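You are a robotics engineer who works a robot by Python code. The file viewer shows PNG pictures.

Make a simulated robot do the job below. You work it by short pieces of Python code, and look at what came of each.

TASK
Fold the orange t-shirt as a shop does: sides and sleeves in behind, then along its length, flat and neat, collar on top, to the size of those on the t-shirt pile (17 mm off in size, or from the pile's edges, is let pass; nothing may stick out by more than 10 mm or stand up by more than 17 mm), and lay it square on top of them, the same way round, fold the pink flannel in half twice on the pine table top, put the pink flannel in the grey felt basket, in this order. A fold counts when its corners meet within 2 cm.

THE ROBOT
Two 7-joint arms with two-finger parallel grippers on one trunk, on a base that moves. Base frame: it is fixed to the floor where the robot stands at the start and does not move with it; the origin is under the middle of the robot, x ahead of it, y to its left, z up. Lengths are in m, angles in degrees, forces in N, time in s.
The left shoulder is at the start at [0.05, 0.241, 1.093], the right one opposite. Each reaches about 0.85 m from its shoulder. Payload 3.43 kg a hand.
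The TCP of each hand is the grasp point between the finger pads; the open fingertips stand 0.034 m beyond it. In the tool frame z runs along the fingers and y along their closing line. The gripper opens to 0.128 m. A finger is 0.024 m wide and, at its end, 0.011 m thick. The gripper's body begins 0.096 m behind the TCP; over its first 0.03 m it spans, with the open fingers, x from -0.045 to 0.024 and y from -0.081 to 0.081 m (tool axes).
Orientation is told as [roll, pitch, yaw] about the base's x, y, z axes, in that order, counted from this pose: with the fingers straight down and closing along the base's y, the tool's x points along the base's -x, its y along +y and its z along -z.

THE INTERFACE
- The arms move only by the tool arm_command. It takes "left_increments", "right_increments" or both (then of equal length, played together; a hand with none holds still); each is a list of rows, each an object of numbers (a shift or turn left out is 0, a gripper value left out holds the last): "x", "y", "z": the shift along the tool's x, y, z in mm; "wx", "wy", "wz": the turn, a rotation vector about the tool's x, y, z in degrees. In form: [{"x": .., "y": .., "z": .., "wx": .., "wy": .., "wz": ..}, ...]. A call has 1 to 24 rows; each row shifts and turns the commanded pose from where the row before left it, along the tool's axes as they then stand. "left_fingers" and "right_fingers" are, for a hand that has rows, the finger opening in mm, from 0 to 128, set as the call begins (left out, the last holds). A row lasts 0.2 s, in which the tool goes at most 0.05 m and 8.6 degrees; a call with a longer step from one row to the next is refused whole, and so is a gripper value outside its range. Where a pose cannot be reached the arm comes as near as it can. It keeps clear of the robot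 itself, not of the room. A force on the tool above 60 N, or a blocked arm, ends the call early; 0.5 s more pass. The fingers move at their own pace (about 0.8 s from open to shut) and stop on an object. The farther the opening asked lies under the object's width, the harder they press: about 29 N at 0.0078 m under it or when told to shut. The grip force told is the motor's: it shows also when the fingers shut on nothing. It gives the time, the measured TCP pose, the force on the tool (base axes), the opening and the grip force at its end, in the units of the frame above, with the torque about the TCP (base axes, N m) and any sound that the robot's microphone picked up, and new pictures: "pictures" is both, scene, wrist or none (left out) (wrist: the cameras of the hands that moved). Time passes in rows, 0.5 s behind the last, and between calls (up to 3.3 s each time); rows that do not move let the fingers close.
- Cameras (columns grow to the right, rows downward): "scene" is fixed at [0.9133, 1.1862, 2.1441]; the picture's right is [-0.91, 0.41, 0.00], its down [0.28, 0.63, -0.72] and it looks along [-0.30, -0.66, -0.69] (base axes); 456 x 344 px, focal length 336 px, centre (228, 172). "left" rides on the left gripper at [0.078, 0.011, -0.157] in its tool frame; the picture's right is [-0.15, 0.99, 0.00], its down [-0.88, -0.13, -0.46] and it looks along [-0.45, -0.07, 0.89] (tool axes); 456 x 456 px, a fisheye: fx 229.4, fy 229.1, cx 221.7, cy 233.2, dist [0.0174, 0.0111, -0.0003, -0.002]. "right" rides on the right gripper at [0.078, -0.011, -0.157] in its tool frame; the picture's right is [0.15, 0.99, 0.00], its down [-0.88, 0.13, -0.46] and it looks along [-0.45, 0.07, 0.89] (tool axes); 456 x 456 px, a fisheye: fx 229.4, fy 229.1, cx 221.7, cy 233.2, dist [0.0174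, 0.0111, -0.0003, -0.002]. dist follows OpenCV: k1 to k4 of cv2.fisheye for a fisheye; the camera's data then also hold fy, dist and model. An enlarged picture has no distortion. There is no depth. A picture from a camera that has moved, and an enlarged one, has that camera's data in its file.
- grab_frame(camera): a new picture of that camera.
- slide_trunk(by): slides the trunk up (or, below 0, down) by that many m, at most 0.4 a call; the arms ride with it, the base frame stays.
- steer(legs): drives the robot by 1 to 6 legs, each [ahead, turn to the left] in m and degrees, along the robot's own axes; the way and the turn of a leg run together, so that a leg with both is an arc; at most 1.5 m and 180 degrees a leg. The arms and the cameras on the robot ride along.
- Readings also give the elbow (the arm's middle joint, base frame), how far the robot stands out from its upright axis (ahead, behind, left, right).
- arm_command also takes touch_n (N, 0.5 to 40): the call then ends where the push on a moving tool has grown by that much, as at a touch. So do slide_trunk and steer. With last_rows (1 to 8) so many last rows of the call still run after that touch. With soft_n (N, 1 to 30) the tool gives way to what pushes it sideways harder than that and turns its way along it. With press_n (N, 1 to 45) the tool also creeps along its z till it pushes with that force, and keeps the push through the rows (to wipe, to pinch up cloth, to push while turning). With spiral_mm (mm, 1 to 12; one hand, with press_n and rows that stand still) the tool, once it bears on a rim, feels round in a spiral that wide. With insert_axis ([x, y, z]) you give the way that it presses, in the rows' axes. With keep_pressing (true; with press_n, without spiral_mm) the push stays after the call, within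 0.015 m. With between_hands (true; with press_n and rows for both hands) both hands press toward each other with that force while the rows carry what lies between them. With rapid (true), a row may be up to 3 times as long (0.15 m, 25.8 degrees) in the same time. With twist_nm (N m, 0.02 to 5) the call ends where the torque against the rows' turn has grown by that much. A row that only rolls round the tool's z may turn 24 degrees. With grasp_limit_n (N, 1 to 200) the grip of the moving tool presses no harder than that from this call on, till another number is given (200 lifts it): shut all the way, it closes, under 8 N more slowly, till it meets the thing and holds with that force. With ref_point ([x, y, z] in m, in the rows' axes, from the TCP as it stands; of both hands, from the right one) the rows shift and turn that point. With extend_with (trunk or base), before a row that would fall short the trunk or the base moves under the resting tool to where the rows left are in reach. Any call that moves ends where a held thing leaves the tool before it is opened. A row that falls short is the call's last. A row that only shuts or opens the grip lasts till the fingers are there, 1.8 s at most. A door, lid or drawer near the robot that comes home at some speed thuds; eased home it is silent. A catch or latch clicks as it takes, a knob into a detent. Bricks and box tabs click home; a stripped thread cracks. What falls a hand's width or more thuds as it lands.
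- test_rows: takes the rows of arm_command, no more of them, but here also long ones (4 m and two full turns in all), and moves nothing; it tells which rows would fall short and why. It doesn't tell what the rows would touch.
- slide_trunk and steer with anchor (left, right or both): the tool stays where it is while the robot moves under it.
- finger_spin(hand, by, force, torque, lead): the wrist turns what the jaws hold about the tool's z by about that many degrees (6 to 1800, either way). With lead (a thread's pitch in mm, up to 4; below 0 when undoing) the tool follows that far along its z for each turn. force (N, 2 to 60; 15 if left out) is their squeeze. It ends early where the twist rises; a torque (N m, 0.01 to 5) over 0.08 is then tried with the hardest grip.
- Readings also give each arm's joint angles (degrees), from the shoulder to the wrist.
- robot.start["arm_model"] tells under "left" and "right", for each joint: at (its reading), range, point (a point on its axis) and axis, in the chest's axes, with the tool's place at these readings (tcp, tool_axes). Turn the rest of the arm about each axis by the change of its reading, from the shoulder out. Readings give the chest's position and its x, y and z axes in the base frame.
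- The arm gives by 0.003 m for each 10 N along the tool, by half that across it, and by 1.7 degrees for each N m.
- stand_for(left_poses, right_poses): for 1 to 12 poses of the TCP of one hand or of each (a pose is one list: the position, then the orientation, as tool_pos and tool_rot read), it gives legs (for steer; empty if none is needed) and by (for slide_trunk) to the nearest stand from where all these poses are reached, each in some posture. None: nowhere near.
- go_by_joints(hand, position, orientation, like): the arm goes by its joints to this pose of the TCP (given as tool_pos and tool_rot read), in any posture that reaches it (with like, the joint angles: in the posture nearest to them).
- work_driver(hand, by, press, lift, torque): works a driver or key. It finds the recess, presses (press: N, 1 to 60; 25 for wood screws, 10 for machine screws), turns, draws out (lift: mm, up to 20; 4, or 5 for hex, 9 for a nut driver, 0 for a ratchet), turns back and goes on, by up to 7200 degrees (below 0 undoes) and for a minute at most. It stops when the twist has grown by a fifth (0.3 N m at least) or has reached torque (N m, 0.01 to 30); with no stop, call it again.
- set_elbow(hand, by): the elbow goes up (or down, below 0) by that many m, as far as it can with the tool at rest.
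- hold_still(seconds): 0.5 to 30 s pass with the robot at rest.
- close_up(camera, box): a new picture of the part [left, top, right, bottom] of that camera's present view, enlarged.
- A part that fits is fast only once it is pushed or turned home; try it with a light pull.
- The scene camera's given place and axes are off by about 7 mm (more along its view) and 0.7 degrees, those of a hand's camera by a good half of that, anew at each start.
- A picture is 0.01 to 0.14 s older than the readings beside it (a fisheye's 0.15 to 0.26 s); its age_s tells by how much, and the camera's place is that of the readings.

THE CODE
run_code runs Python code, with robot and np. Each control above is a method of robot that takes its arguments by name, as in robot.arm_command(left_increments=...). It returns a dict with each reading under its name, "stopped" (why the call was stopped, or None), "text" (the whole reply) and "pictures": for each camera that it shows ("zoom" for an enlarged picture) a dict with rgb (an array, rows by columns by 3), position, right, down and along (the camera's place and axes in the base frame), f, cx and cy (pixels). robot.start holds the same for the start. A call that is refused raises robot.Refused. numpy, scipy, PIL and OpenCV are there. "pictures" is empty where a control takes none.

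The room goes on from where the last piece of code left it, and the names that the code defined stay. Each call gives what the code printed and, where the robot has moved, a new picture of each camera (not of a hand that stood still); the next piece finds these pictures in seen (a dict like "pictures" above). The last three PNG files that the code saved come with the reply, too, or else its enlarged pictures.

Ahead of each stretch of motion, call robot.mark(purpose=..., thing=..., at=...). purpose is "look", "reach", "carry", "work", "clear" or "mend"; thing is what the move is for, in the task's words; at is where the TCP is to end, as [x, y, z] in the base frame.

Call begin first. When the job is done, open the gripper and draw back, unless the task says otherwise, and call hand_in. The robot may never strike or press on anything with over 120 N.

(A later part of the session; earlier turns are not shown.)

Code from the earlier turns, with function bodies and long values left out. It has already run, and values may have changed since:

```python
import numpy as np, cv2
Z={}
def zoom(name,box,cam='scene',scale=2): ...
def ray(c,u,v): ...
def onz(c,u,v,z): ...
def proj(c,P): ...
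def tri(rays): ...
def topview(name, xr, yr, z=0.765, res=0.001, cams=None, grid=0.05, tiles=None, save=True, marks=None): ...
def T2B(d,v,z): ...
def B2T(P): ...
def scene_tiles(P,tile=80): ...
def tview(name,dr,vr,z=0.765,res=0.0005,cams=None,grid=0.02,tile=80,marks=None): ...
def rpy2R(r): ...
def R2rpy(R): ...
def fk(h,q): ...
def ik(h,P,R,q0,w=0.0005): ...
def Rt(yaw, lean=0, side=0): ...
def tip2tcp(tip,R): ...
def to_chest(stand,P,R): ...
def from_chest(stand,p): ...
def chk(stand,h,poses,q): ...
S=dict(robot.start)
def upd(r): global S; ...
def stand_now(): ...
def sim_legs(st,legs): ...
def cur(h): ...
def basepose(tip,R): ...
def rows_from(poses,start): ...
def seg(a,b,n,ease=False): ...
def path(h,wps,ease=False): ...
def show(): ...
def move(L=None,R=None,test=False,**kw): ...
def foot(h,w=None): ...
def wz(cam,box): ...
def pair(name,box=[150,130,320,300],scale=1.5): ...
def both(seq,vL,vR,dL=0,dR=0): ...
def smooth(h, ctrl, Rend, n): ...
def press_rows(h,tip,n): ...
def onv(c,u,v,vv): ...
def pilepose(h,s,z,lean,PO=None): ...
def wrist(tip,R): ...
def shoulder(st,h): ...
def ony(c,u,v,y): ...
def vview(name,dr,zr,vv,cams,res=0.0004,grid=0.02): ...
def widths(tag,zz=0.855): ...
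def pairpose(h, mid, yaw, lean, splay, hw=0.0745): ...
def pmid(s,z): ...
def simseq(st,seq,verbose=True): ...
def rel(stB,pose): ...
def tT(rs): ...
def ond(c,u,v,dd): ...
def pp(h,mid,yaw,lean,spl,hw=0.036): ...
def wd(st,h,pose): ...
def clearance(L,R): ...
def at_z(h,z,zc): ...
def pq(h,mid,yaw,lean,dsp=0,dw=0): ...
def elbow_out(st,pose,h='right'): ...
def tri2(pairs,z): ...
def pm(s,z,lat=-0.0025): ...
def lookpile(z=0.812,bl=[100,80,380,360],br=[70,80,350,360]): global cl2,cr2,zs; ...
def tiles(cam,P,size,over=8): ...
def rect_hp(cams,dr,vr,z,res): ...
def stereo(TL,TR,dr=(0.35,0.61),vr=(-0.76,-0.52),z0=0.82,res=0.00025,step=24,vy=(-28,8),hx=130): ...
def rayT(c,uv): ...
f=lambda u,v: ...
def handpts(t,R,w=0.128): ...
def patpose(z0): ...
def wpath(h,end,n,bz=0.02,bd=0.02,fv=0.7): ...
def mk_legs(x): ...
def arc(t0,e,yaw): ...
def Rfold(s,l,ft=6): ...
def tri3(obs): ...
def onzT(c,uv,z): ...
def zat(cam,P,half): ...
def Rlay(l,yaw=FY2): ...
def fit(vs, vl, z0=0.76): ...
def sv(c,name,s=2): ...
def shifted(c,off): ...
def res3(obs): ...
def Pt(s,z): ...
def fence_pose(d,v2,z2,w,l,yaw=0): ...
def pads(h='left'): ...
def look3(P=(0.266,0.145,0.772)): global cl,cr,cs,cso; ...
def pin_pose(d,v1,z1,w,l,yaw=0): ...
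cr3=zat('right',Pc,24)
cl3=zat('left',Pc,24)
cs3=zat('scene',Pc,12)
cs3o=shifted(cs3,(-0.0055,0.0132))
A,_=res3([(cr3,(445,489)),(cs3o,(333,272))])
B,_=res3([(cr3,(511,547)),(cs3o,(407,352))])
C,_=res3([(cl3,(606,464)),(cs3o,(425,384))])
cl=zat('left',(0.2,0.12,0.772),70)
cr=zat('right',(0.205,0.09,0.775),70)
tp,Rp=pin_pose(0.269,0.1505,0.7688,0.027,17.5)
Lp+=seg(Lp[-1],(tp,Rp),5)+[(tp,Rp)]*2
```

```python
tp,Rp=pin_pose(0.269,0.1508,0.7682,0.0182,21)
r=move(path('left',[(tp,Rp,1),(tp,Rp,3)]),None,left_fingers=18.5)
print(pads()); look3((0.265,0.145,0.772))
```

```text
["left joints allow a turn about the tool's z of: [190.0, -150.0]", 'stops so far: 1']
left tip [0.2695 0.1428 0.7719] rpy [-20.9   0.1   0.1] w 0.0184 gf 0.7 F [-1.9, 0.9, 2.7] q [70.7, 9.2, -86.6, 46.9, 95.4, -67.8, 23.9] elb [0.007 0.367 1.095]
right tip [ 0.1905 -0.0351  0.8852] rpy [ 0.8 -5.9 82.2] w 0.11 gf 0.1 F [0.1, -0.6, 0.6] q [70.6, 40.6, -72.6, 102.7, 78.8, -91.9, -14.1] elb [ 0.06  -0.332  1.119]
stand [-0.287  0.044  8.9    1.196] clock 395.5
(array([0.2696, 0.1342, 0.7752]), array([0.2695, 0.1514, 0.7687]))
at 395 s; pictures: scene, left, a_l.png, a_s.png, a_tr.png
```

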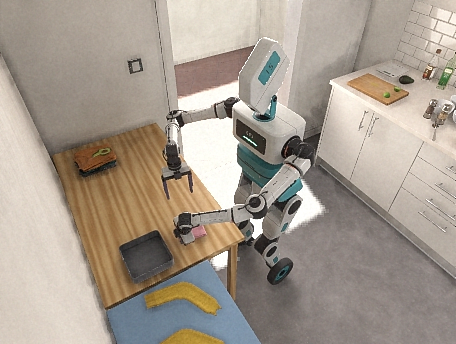

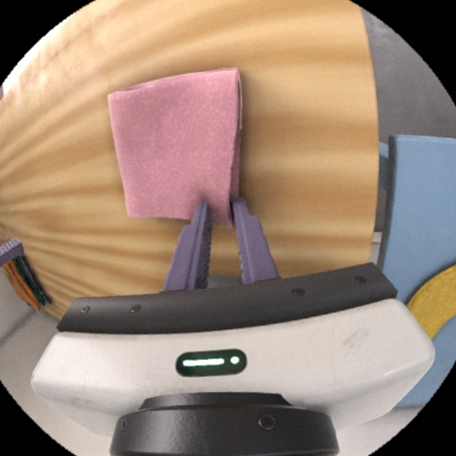

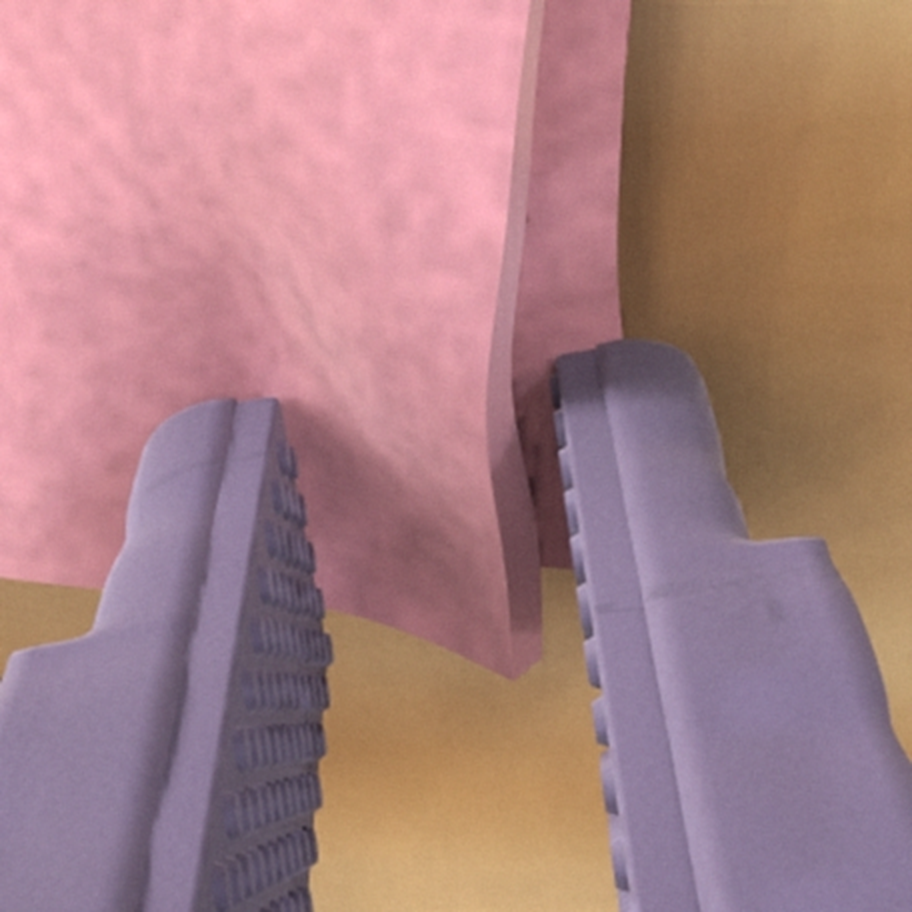

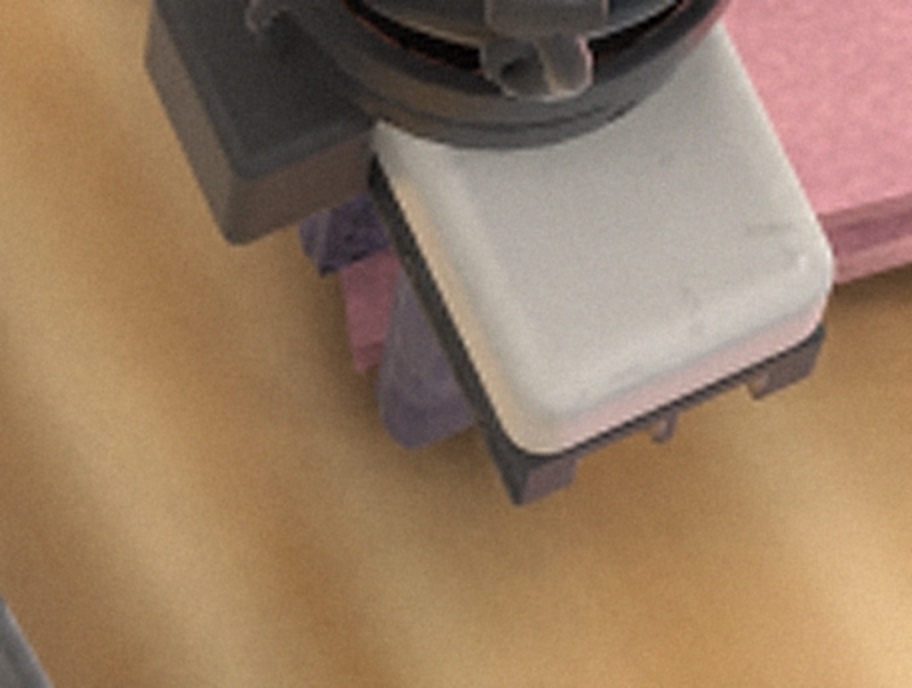

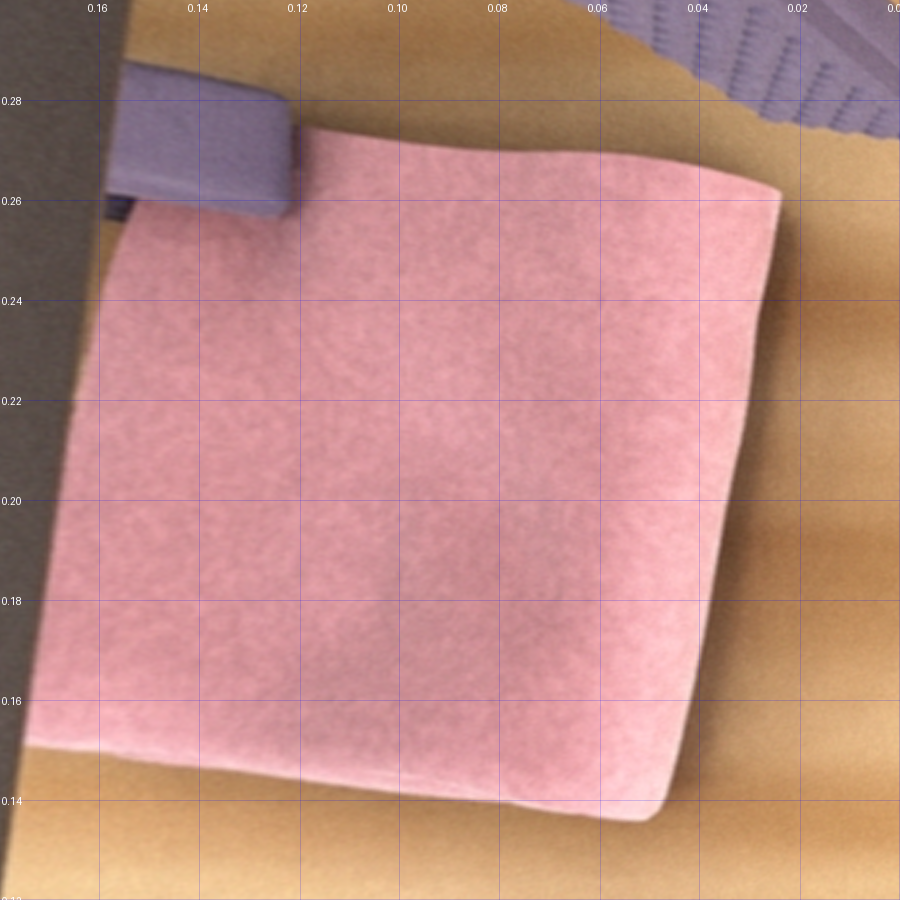

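```python
t0,R0c=cur('left')
Lp=path('left',[(t0+np.array([0,0.0025,0.003]),R0c,1),(t0+np.array([-0.001,0.008,0.008]),R0c,1),(t0+np.array([-0.001,0.022,0.018]),Rlay(23,0),2),(t0+np.array([0.012,0.055,0.04]),Rlay(33,0),4)])
move(Lp,None,test=True)
robot.mark(purpose='clear',thing='pink flannel',at=basepose(*Lp[-1])[0])
r=move(Lp,None)
Pc=(0.275,0.15,0.772)
cr3=zat('right',Pc,24); sv(cr3,'a_r')
cl3=zat('left',Pc,24); sv(cl3,'a_l')
cs3=zat('scene',Pc,12); sv(cs3,'a_s')
```

```text
every row is in reach
["left joints allow a turn about the tool's z of: [180.0, -170.0]", 'stops so far: 1']
left tip [0.2814 0.1968 0.8112] rpy [-33.1  -0.1  -0.2] w 0.0182 gf 0.2 F [0.7, 0.5, 0.7] q [69.4, 17.1, -76.8, 42.9, 104.9, -73.0, 8.0] elb [-0.007  0.408  1.094]
right tip [ 0.1906 -0.0351  0.8851] rpy [ 0.8 -5.9 82.2] w 0.11 gf 0.0 F [0.2, -0.4, 0.6] q [70.6, 40.6, -72.6, 102.7, 78.8, -91.9, -14.1] elb [ 0.06  -0.332  1.119]
stand [-0.287  0.044  8.9    1.196] clock 397.5
at 397 s; pictures: scene, left, a_r.png, a_l.png, a_s.png
```

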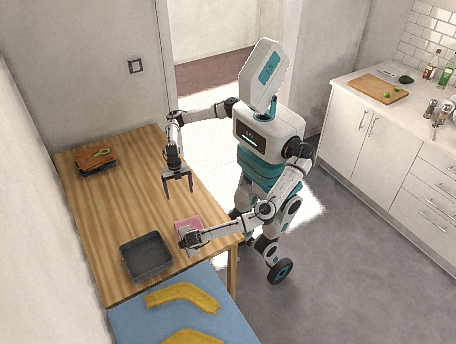

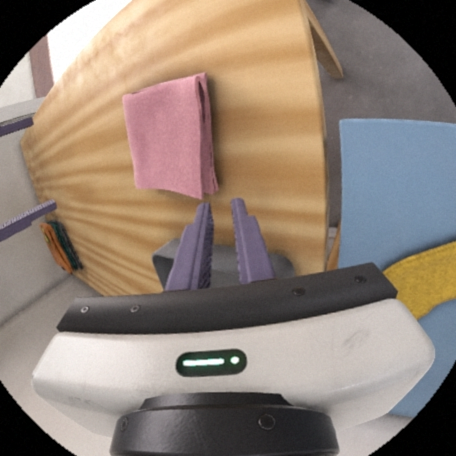

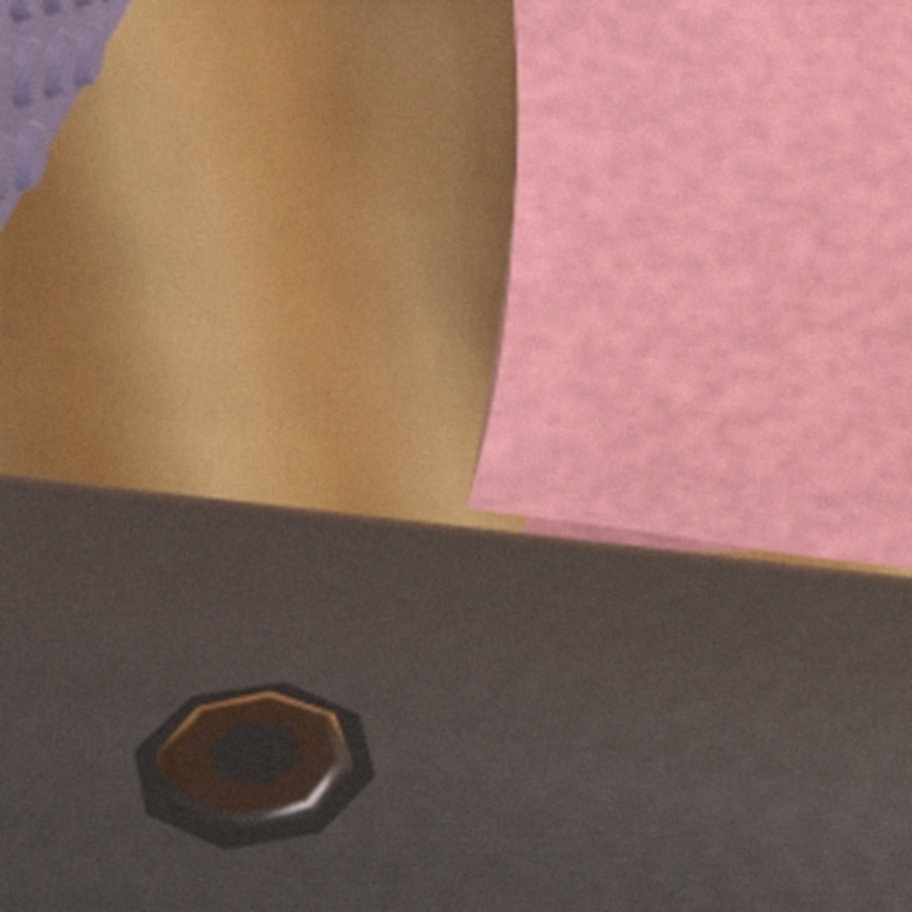

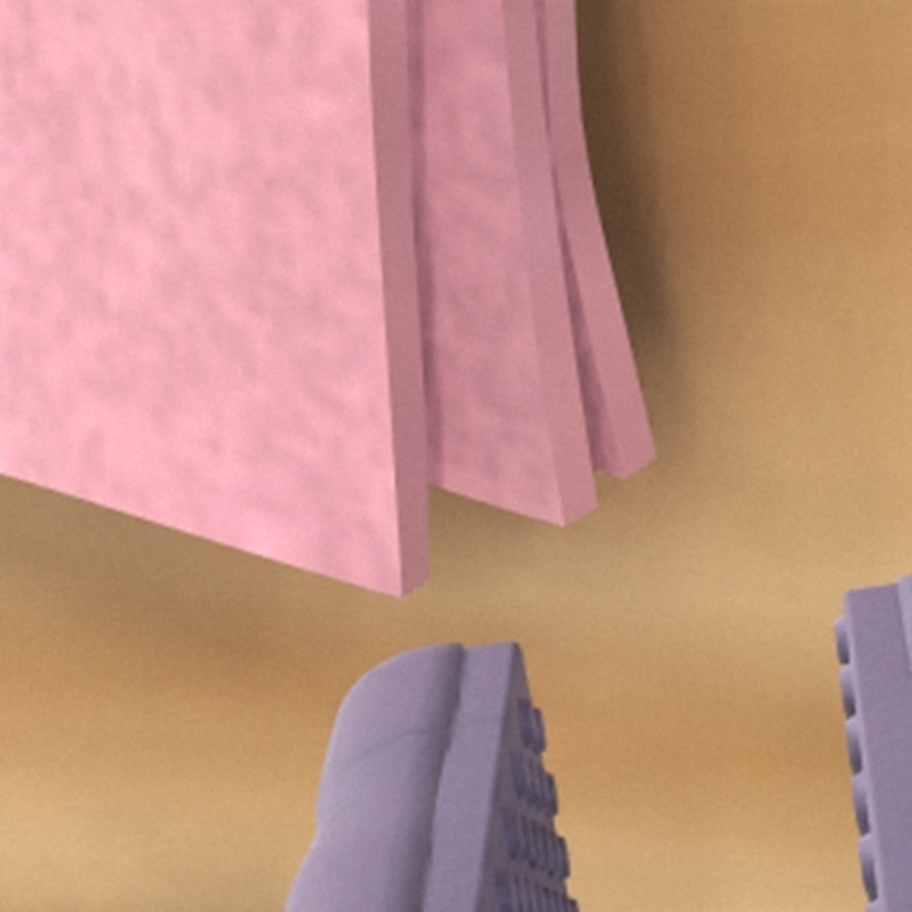

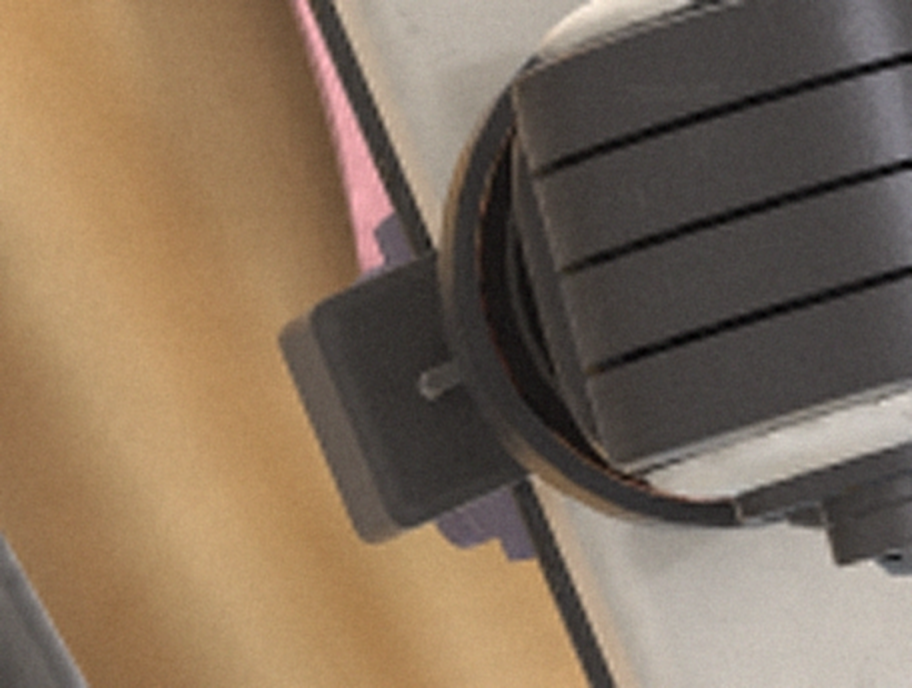

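```python
A,eA=res3([(cr3,(468,508)),(cl3,(401,598))]); print(A,eA)
for dz in (0.0045,0.0055,0.0065):
    B=onzT(cl3,(563,526),A[2]-dz); C=onzT(cl3,(625,479),A[2]-dz-0.0065)
    print(dz,np.round(B,4),np.round(C,4),'AB',np.round((A-B)*1e3,1),'AC',np.round((A-C)*1e3,1),round(np.linalg.norm(A-C)*1e3,1))
print('B far edge by right', onzT(cr3,(526,525),0.7765))
cl=zat('left',(0.2,0.12,0.772),70); sv(cl,'a_l')
cr=zat('right',(0.205,0.09,0.775),70); _=tview('a_tr',(0.12,0.30),(0.0,0.18),z=0.779,res=0.0002,cams=[cr])
```

```text
[0.2806 0.1492 0.7826] [0.0001 0.0001]
0.0045 [0.2762 0.1618 0.7781] [0.2748 0.1631 0.7716] AB [  4.4 -12.6   4.5] AC [  5.8 -13.9  11. ] 18.6
0.0055 [0.2765 0.161  0.7771] [0.2752 0.1623 0.7706] AB [  4.1 -11.8   5.5] AC [  5.4 -13.1  12. ] 18.6
0.0065 [0.2769 0.1602 0.7761] [0.2755 0.1616 0.7696] AB [  3.7 -11.    6.5] AC [  5.1 -12.4  13. ] 18.7
B far edge by right [0.27573575 0.15788943 0.7765    ]
at 397 s; pictures: a_l.png, a_tr.png
```

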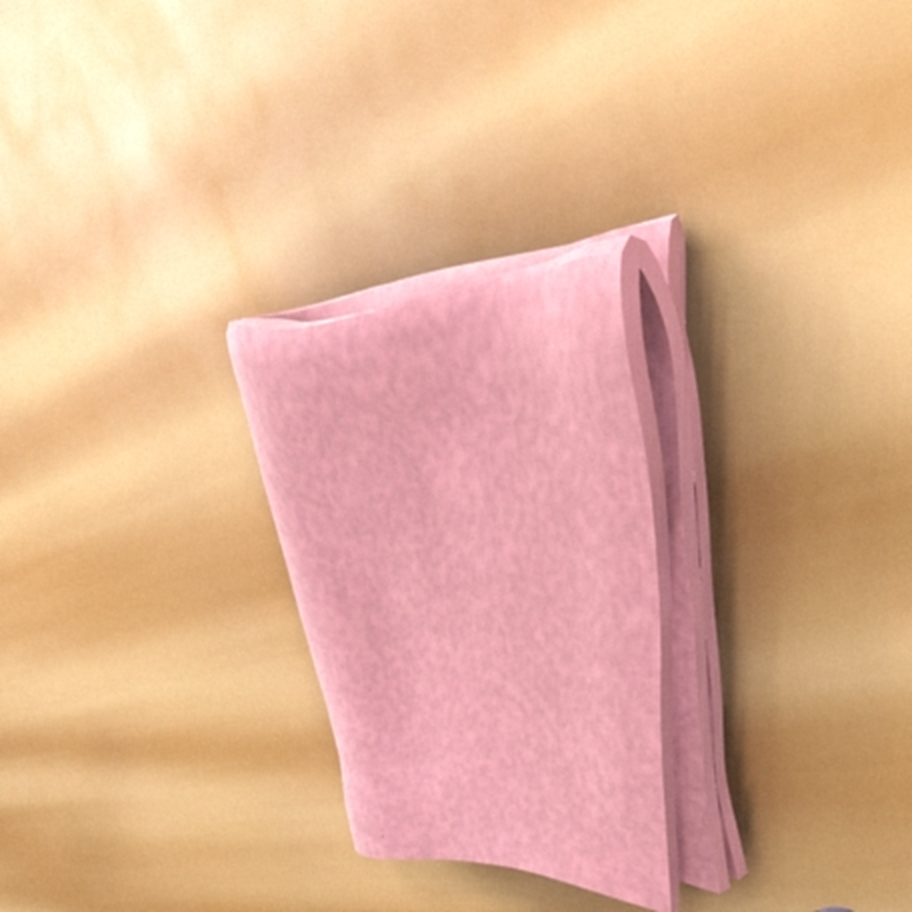

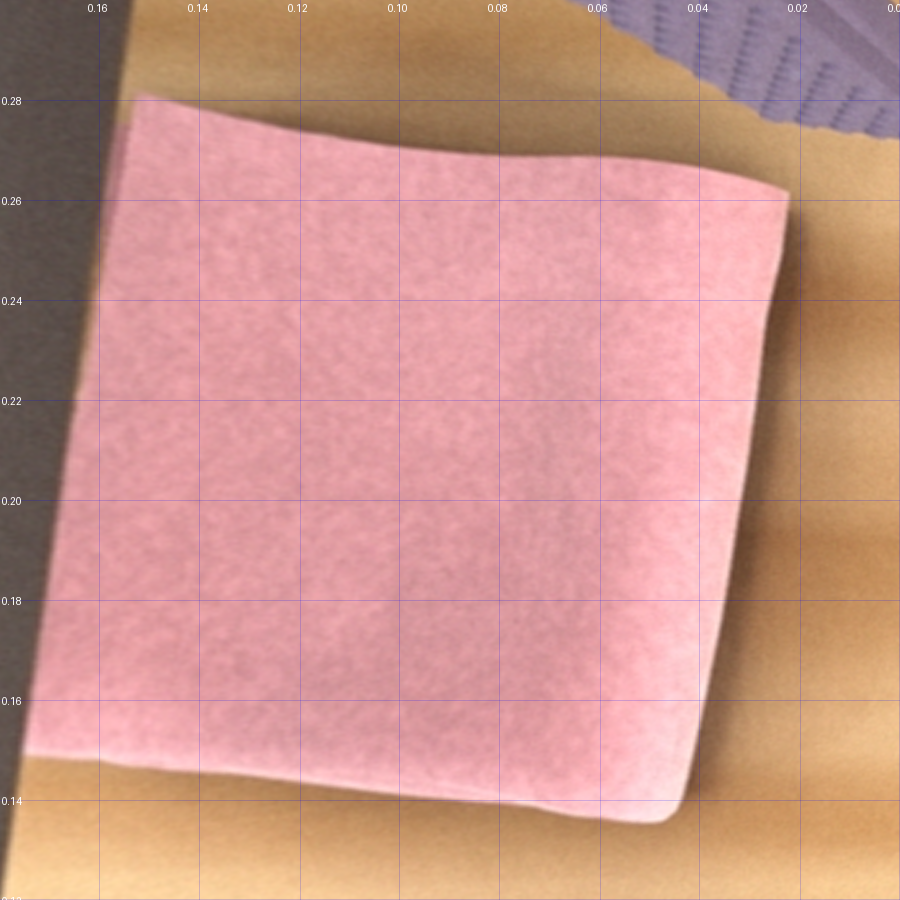

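```python
Lp=path('left',[(np.array([0.215,0.275,0.812]),Rlay(50,-7),7)],ease=True)
move(Lp,None,test=True)
robot.mark(purpose='clear',thing='pink flannel',at=basepose(*Lp[-1])[0])
r=move(Lp,None,left_fingers=60)
Pc=(0.275,0.155,0.772)
cl4=zat('left',Pc,18); sv(cl4,'a_l')
cs4=zat('scene',Pc,12); sv(cs4,'a_s')
cl5=zat('left',(0.21,0.14,0.772),50); sv(cl5,'a_l2')
```

```text
every row is in reach
["left joints allow a turn about the tool's z of: [150.0, -190.0]", 'stops so far: 1']
left tip [0.215  0.2757 0.8123] rpy [-49.9   0.2  -7. ] w 0.0605 gf 0.1 F [-1.0, -0.6, 1.3] q [62.2, 28.2, -69.7, 38.4, 119.2, -86.0, -16.1] elb [-0.047  0.459  1.071]
right tip [ 0.1905 -0.0352  0.8851] rpy [ 0.8 -5.9 82.2] w 0.11 gf 0.0 F [-0.9, 0.0, 0.1] q [70.6, 40.6, -72.6, 102.7, 78.8, -91.9, -14.1] elb [ 0.06  -0.332  1.119]
stand [-0.287  0.044  8.9    1.196] clock 399.3
at 399 s; pictures: scene, left, a_l.png, a_s.png, a_l2.png
```

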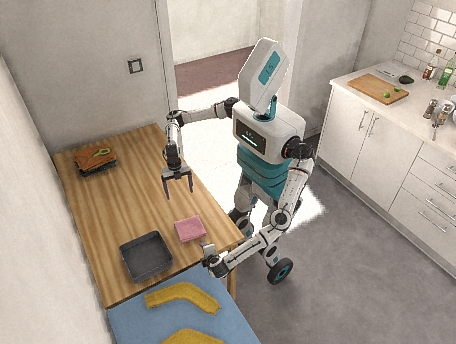

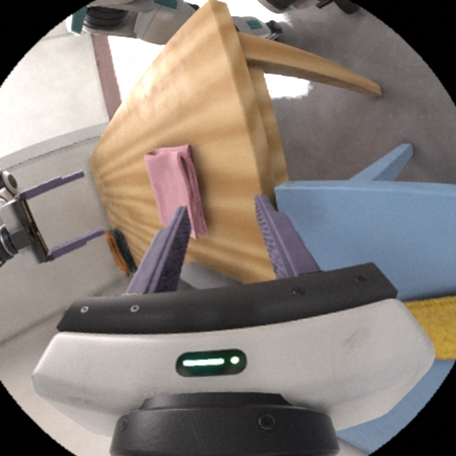

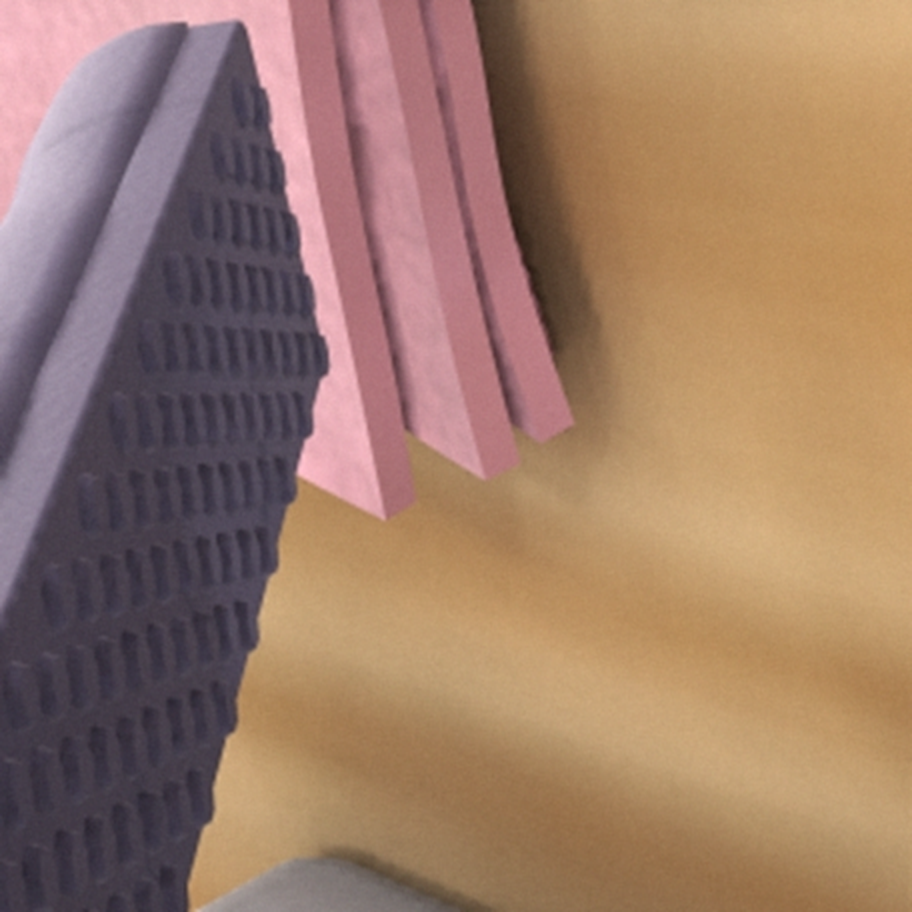

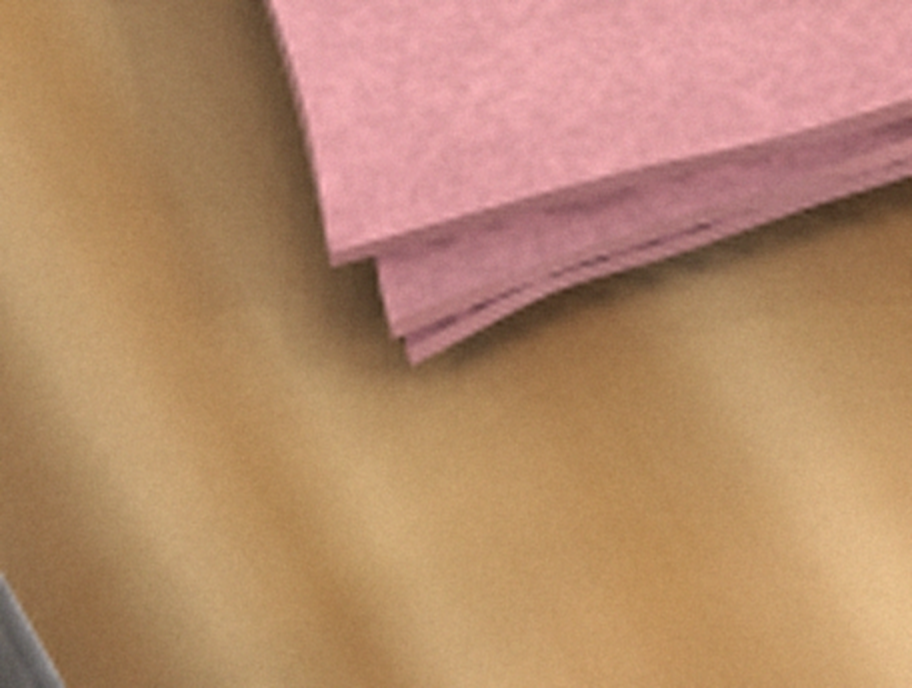

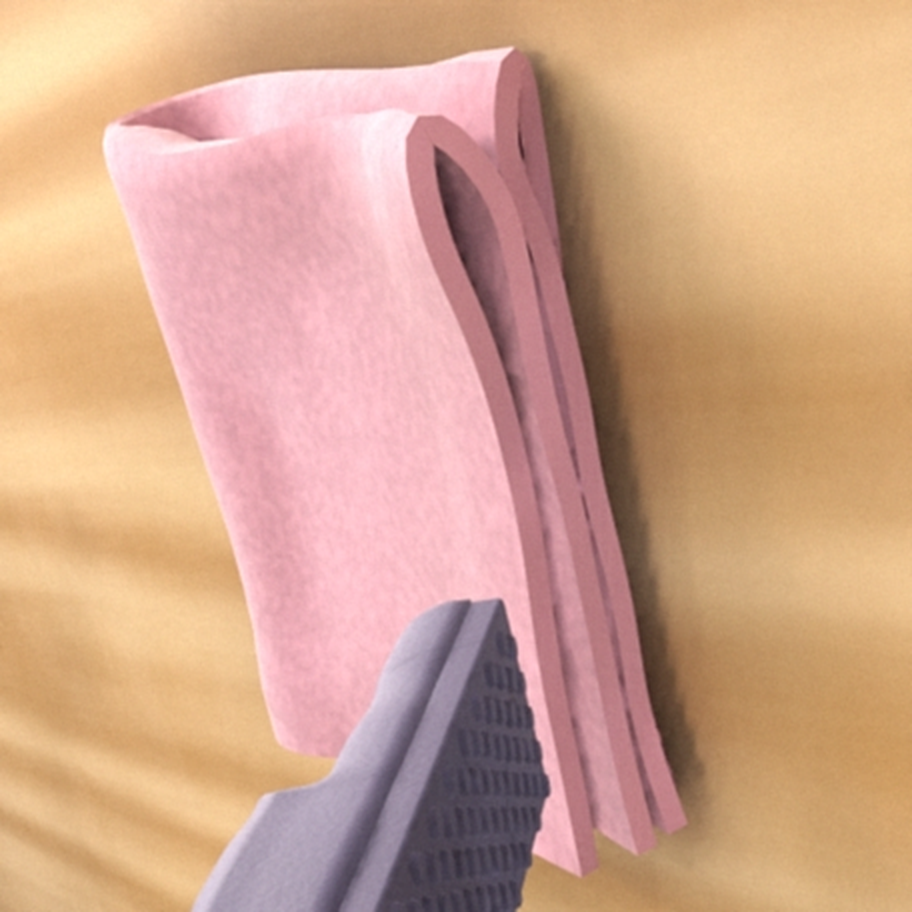

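```python
Q={}
for n,a,b in [('A',(401,598),(386,520)),('B',(563,526),(487,480)),('C',(625,479),(541,445))]:
    Q[n],e=res3([(cl3,a),(cl4,b)]); print(n,Q[n],e)
Q['D']=Q['C']+np.array([0,-0.0095,-0.0055])
import itertools
for a,b in itertools.combinations('ABCD',2): print(a,b,np.round((Q[a]-Q[b])*1e3,1),'plan',round(np.linalg.norm((Q[a]-Q[b])[:2])*1e3,1),'3d',round(np.linalg.norm(Q[a]-Q[b])*1e3,1))
cb=zat('scene',(0.45,0.14,0.79),42); sv(cb,'a_s')
cbo=shifted(cb,(-0.0055,0.0132))
_=tview('a_t',(0.32,0.60),(0.0,0.28),z=0.815,res=0.00032,cams=[cbo])
crb=dict(robot.grab_frame(camera='right')['pictures']['right']); 
crb=zat('right',(0.45,0.1,0.8),60); sv(crb,'a_r')
```

```text
A [0.281  0.1461 0.7794] [0.0011 0.0011]
B [0.2769 0.1577 0.7734] [0.0011 0.0011]
C [0.2753 0.1597 0.7675] [0.0011 0.0011]
A B [  4.1 -11.6   6. ] plan 12.3 3d 13.7
A C [  5.7 -13.6  11.9] plan 14.7 3d 18.9
A D [ 5.7 -4.1 17.4] plan 7.0 3d 18.8
B C [ 1.6 -2.   5.9] plan 2.6 3d 6.4
B D [ 1.6  7.5 11.4] plan 7.7 3d 13.7
C D [0.  9.5 5.5] plan 9.5 3d 11.0
at 399 s; pictures: a_s.png, a_t.png, a_r.png
```

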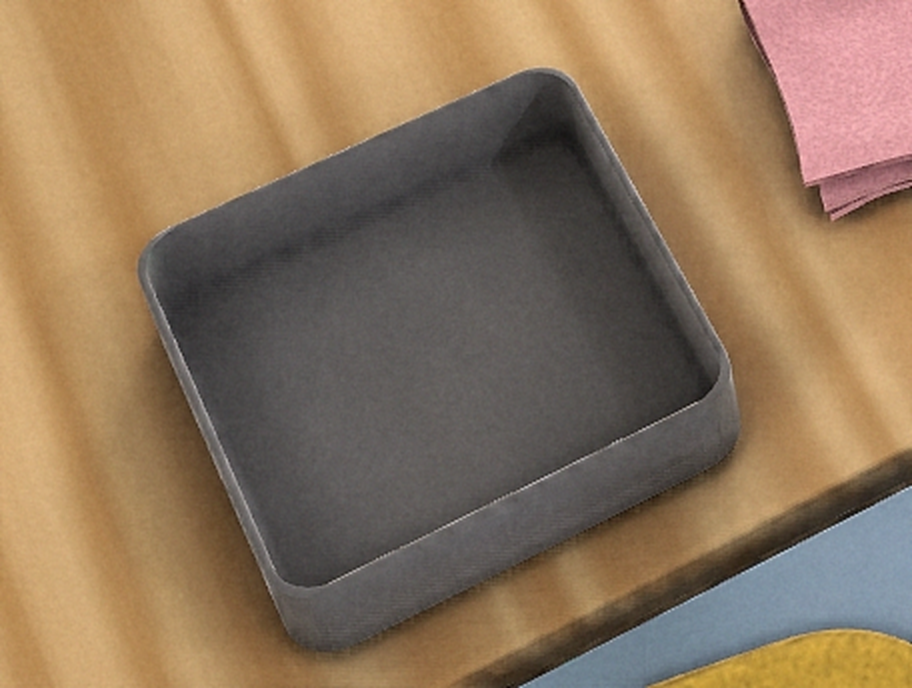

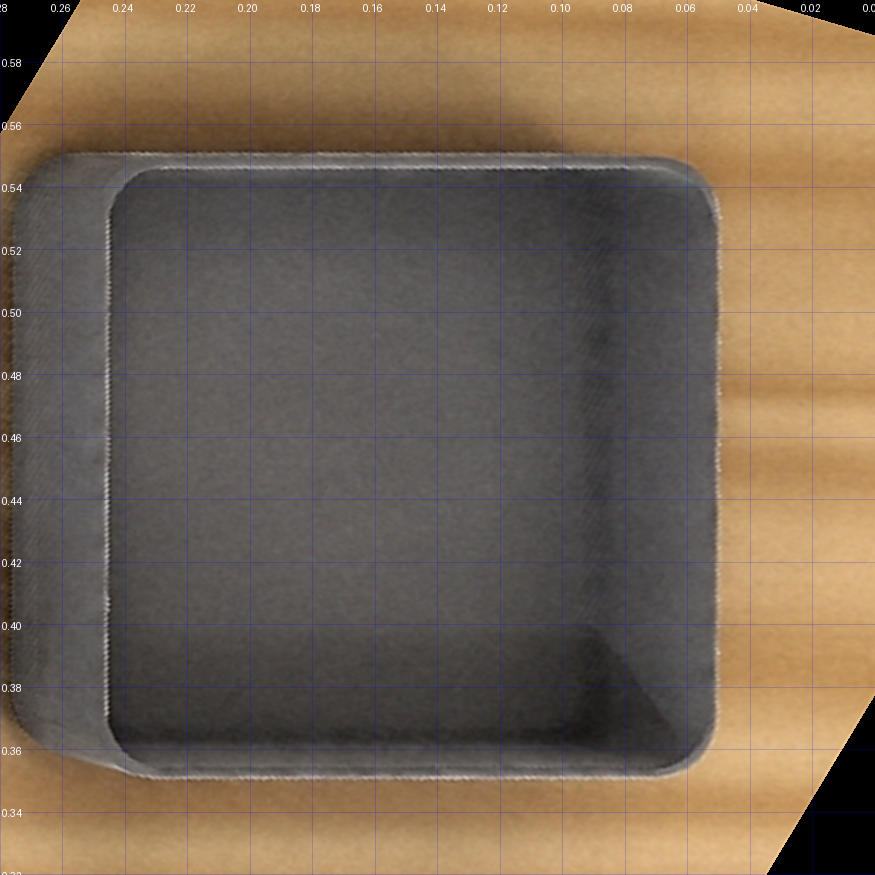

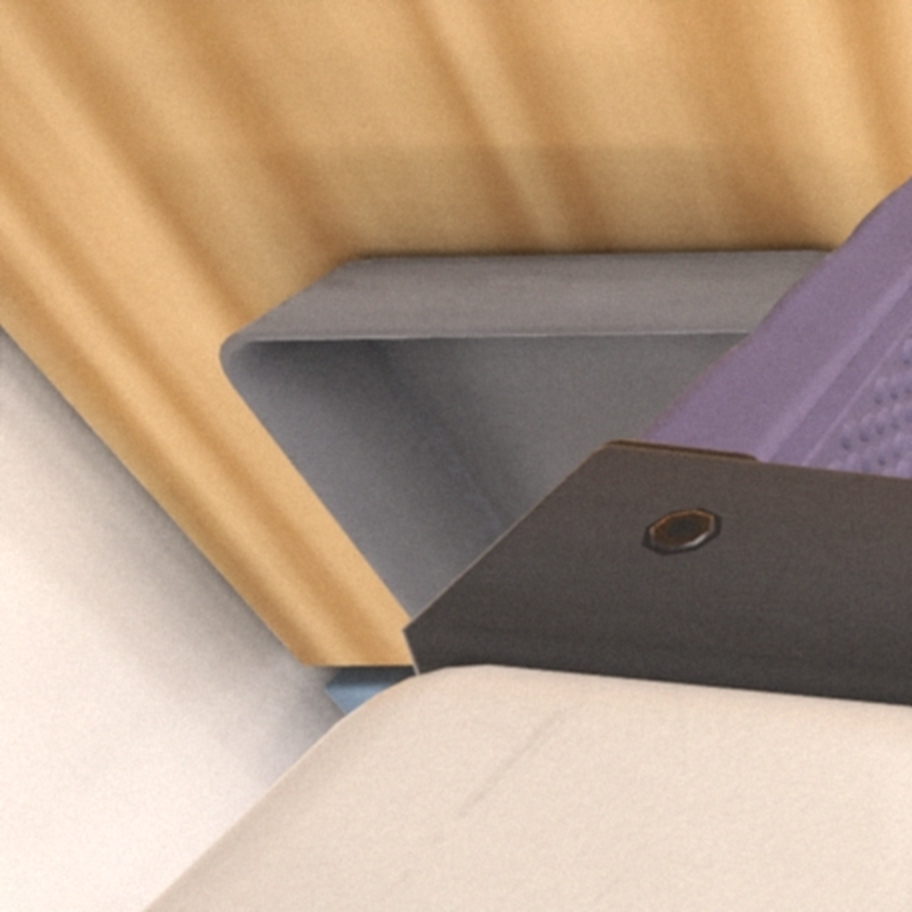

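```python
for z in (0.805,0.815,0.825):
    print(z,'R rim',np.round(onzT(crb,(500,337),z),4),'S rim right',np.round(onzT(cbo,(340,152),z),4),'S rim left',np.round(onzT(cbo,(520,490),z),4),'R far rim',np.round(onzT(crb,(310,500),z),4),'S far',np.round(onzT(cbo,(215,425),z),4),'S near',np.round(onzT(cbo,(650,215),z),4))
print('R bottom',np.round(onzT(crb,(560,254),0.76),4),'S bottom left',np.round(onzT(cbo,(540,560),0.76),4))
print([k for k in S if 'stand' in k or 'chest' in k or 'trunk' in k or 'robot' in k])
for k in S:
    if any(w in k for w in('stand','chest','trunk','robot')): print(k,S[k])
```

```text
0.805 R rim [0.459  0.0592 0.805 ] S rim right [0.453  0.0425 0.805 ] S rim left [0.4483 0.2394 0.805 ] R far rim [0.5599 0.1335 0.805 ] S far [0.545  0.1459 0.805 ] S near [0.3493 0.1437 0.805 ]
0.815 R rim [0.449  0.0518 0.815 ] S rim right [0.4539 0.0502 0.815 ] S rim left [0.4492 0.2457 0.815 ] R far rim [0.546  0.1232 0.815 ] S far [0.5452 0.1529 0.815 ] S near [0.3509 0.1507 0.815 ]
0.825 R rim [0.439  0.0444 0.825 ] S rim right [0.4548 0.058  0.825 ] S rim left [0.4502 0.252  0.825 ] R far rim [0.5322 0.113  0.825 ] S far [0.5454 0.1599 0.825 ] S near [0.3526 0.1577 0.825 ]
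R bottom [0.4664 0.0553 0.76  ] S bottom left [0.4493 0.2458 0.76  ]
['trunk travel left (down, up)', 'robot x, y, heading', 'stands out', 'chest position', 'chest axes']
trunk travel left (down, up) [-0.367, 0.034]
robot x, y, heading [0.1766, 0.0655, 15.8]
stands out [0.63, 0.28, 0.44, 0.5]
chest position [0.1753, 0.0678, 1.1959]
chest axes [[0.9619, 0.2735, 0.0], [-0.2735, 0.9619, 0.0], [0.0, 0.0, 1.0]]
at 399 s; pictures: none, as the robot has not moved
```

```python
st=stand_now(); print(st, shoulder(st,'right'), shoulder(st,'left'))
for legs in ([[0.06,15]],[[0.07,20]],[[0.05,25]],[[0.08,22]],[[0.06,25]],[[0.0,35]],[[0.03,30]],[[0.09,15]]):
    e_=sim_legs(st,legs)[-1]; s2=(e_[0],e_[1],e_[2],st[3])
    print(legs,np.round(e_,3),[round(wd(s2,'right',(np.array([0.443,0.145,0.775]),Rt(88,0,sd))),3) for sd in (0,6,10)],round(wd(s2,'right',(np.array([0.207,0.10,0.773]),Rt(83,0,0))),3))
print(robot.stand_for(right_poses=[sum(basepose(np.array([0.445,0.147,0.775]),Rt(88,0,0)),[]),sum(basepose(np.array([0.207,0.10,0.773]),Rt(83,0,0)),[])]))
z=zoom('a_s',[195,150,335,300])
clg=wz('left',[120,0,400,280]); sv(clg,'a_l')
```

```text
(np.float64(-0.28741009047159055), np.float64(0.04380944015818001), np.float64(8.9), 1.1959) [-0.20069595 -0.18675096  1.1959    ] [-0.27532824  0.28984088  1.1959    ]
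[[0.06, 15]] [-0.23   0.061 23.9  ] [np.float64(0.62), np.float64(0.608), np.float64(0.601)] 0.409
[[0.07, 20]] [-0.222  0.066 28.9  ] [np.float64(0.59), np.float64(0.578), np.float64(0.571)] 0.379
[[0.05, 25]] [-0.241  0.062 33.9  ] [np.float64(0.588), np.float64(0.577), np.float64(0.571)] 0.376
[[0.08, 22]] [-0.213  0.071 30.9  ] [np.float64(0.572), np.float64(0.56), np.float64(0.554)] 0.363
[[0.06, 25]] [-0.232  0.066 33.9  ] [np.float64(0.579), np.float64(0.568), np.float64(0.561)] 0.368
[[0.0, 35]] [-0.287  0.044 43.9  ] [np.float64(0.599), np.float64(0.588), np.float64(0.583)] 0.382
[[0.03, 30]] [-0.26   0.056 38.9  ] [np.float64(0.588), np.float64(0.578), np.float64(0.571)] 0.375
[[0.09, 15]] [-0.201  0.069 23.9  ] [np.float64(0.592), np.float64(0.579), np.float64(0.572)] 0.383
{'stopped': None, 'text': 'legs: [[0.0, 60.0]]\nby: -0.1', 'legs': [[0.0, 60.0]], 'by': -0.1, 'pictures': {}}
a_s 771.8 143.1 50.5 (344, 456, 3)
at 399 s; pictures: scene, a_s.png, a_l.png
```

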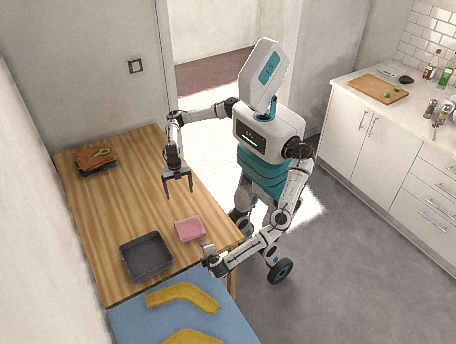

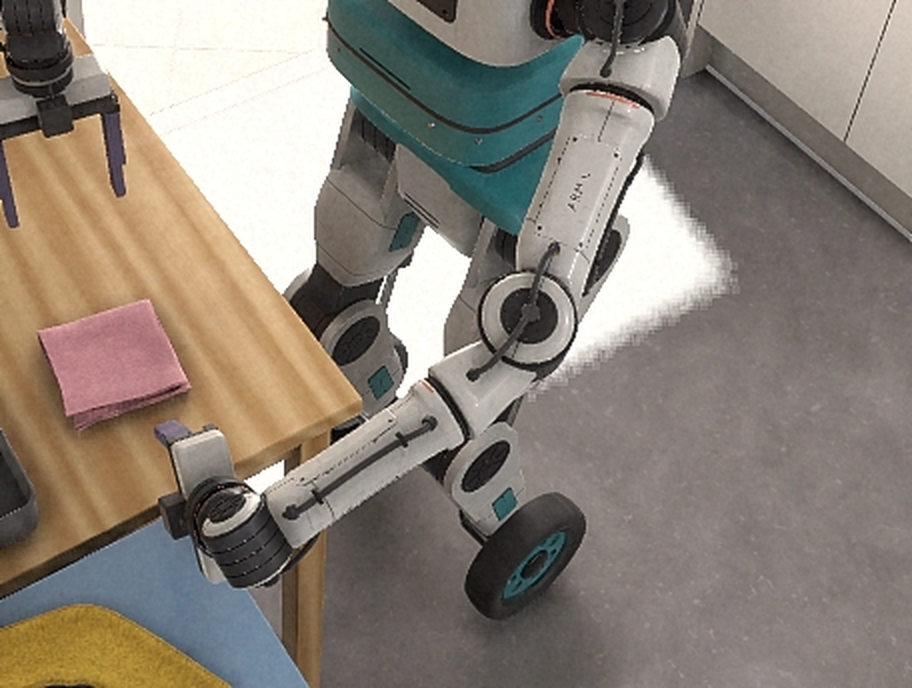

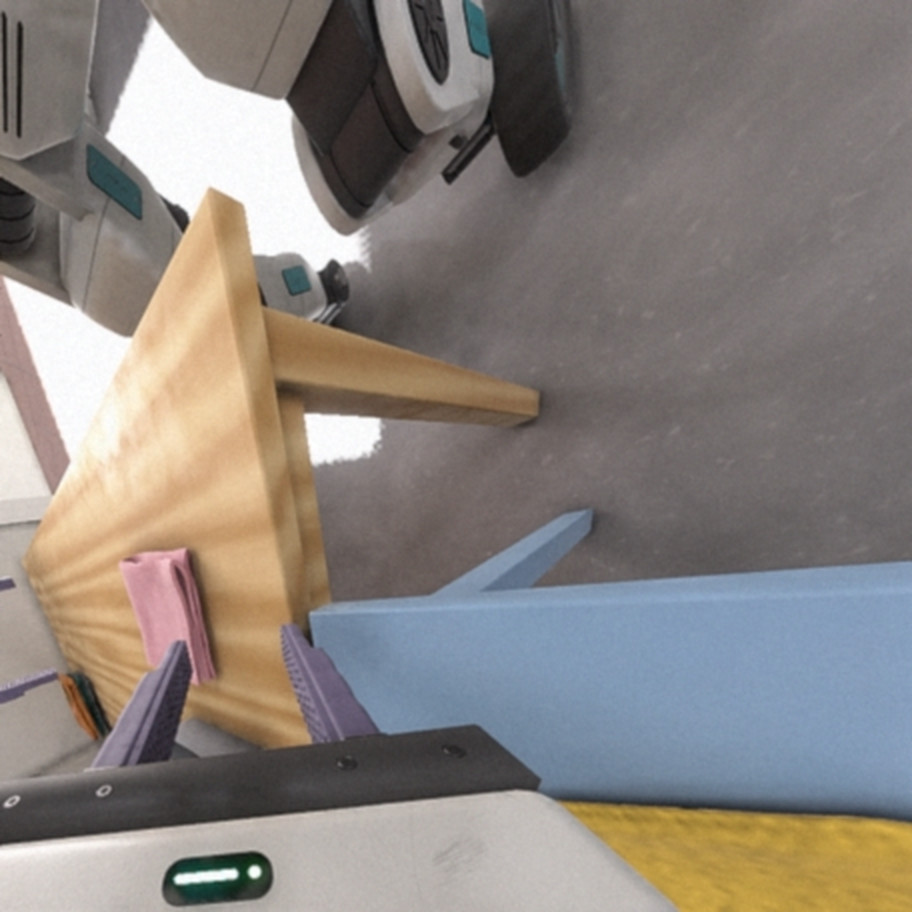

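```python
zs=shifted(Z['a_s'],(-0.0055,0.0132))
def toRobot(P):
    d,v,h,_=stand_now(); c,s=np.cos(np.radians(h)),np.sin(np.radians(h)); x=P[0]-d; y=P[1]-v
    return np.round([c*x+s*y,-s*x+c*y,P[2]],3)
P,e=res3([(zs,(403,232)),(clg,(115,181))]); print('teal patch right thigh',P,e,toRobot(P))
for uv in [(130,335),(75,305),(60,270),(185,235)]:
    o,u=rayT(clg,(uv[0]/2,uv[1]/2))
    print(uv,[toRobot(o+u*(vv-o[1])/u[1]) for vv in (-0.04,-0.09,-0.14)])
crg=wz('right',[300,100,456,330]); sv(crg,'a_r')
for z_ in (0.68,0.72,0.76):
    print(z_,[toRobot(onzT(zs,uv,z_)) for uv in [(315,205),(318,255),(335,160),(350,100)]])
```

```text
teal patch right thigh [-0.2505  0.0035  0.6278] [0.0057 0.0057] [ 0.03  -0.046  0.628]
(130, 335) [array([ 0.138, -0.106,  0.636]), array([ 0.1  , -0.151,  0.606]), array([ 0.062, -0.196,  0.575])]
(75, 305) [array([ 0.119, -0.104,  0.7  ]), array([ 0.079, -0.148,  0.676]), array([ 0.039, -0.192,  0.652])]
(60, 270) [array([ 0.09 , -0.099,  0.705]), array([ 0.047, -0.143,  0.682]), array([ 0.004, -0.187,  0.659])]
(185, 235) [array([ 0.015, -0.087,  0.509]), array([-0.036, -0.13 ,  0.464]), array([-0.087, -0.172,  0.42 ])]
0.68 [array([ 0.116, -0.115,  0.68 ]), array([ 0.169, -0.049,  0.68 ]), array([ 0.043, -0.159,  0.68 ]), array([-0.049, -0.232,  0.68 ])]
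0.72 [array([ 0.141, -0.087,  0.72 ]), array([ 0.192, -0.023,  0.72 ]), array([ 0.07, -0.13,  0.72]), array([-0.02 , -0.202,  0.72 ])]
0.76 [array([ 0.165, -0.06 ,  0.76 ]), array([0.215, 0.003, 0.76 ]), array([ 0.096, -0.102,  0.76 ]), array([ 0.009, -0.171,  0.76 ])]
at 399 s; pictures: a_r.png
```

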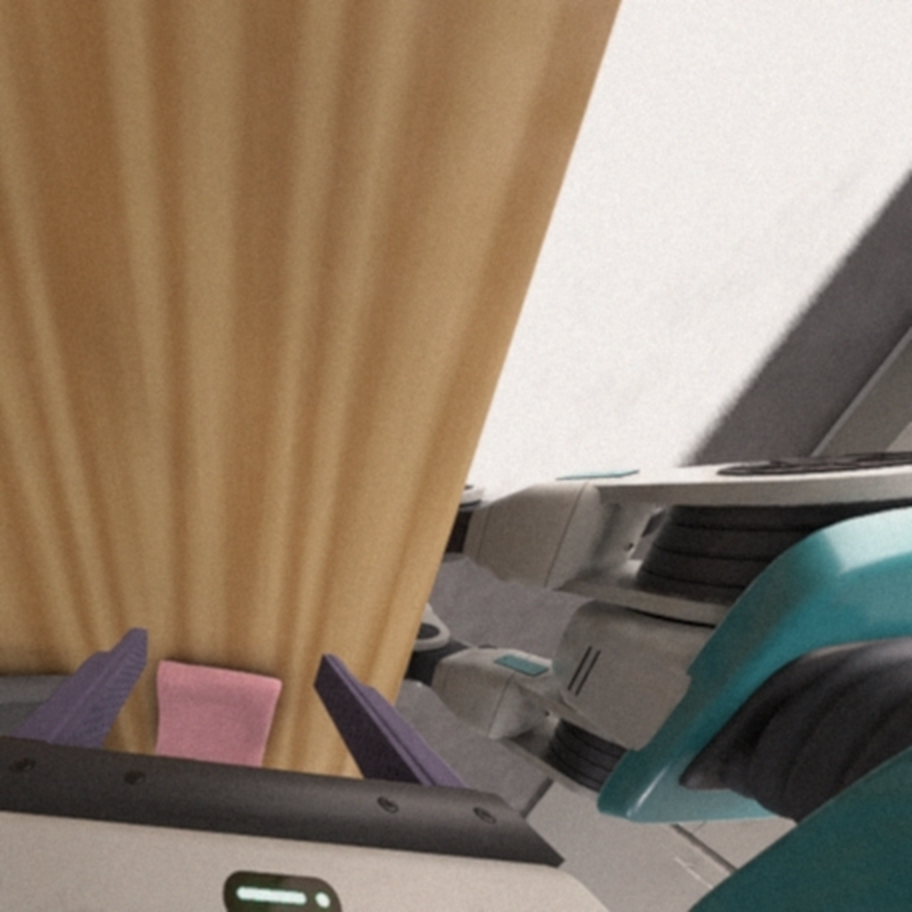

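```python
robot.mark(purpose='reach',thing='pink flannel',at=basepose(np.array([0.207,0.10,0.775]),Rt(83,0,-10))[0])
r=upd(robot.steer(legs=[[0.03,25]])); print(r['stopped']); print([l for l in r['text'].split('\n') if not l.startswith(('left_','right_'))]); show()
cr=zat('right',(0.207,0.10,0.775),80); sv(cr,'a_r')
_=tview('a_tr',(0.11,0.31),(0.0,0.20),z=0.779,res=0.00022,cams=[cr])
cl=zat('left',(0.207,0.10,0.775),40); sv(cl,'a_l')
```

```text
None
['clock: 401.2', 'trunk travel left (down, up): [-0.367, 0.034]', 'robot x, y, heading: [0.2004, 0.0823, 40.8]', 'stands out: [0.63, 0.28, 0.44, 0.5]', 'chest position: [0.2012, 0.0821, 1.1959]', 'chest axes: [[0.7562, 0.6543, 0.0002], [-0.6543, 0.7562, -0.0003], [-0.0003, 0.0001, 1.0]]', 'stops so far: 1']
left tip [0.0982 0.4772 0.812 ] rpy [-49.8   0.2  17.9] w 0.0605 gf 0.1 F [-1.5, -0.6, 1.9] q [62.2, 28.2, -69.6, 38.7, 119.0, -85.9, -15.9] elb [-0.217  0.534  1.07 ]
right tip [0.2075 0.186  0.8856] rpy [  0.8  -5.9 107.2] w 0.11 gf 0.0 F [-0.4, -1.2, 1.0] q [70.6, 40.5, -72.5, 102.7, 78.8, -92.0, -14.0] elb [ 0.216 -0.138  1.119]
stand [-0.262  0.058 33.9    1.196] clock 401.2
at 401 s; pictures: scene, right, left, a_r.png, a_tr.png, a_l.png
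```

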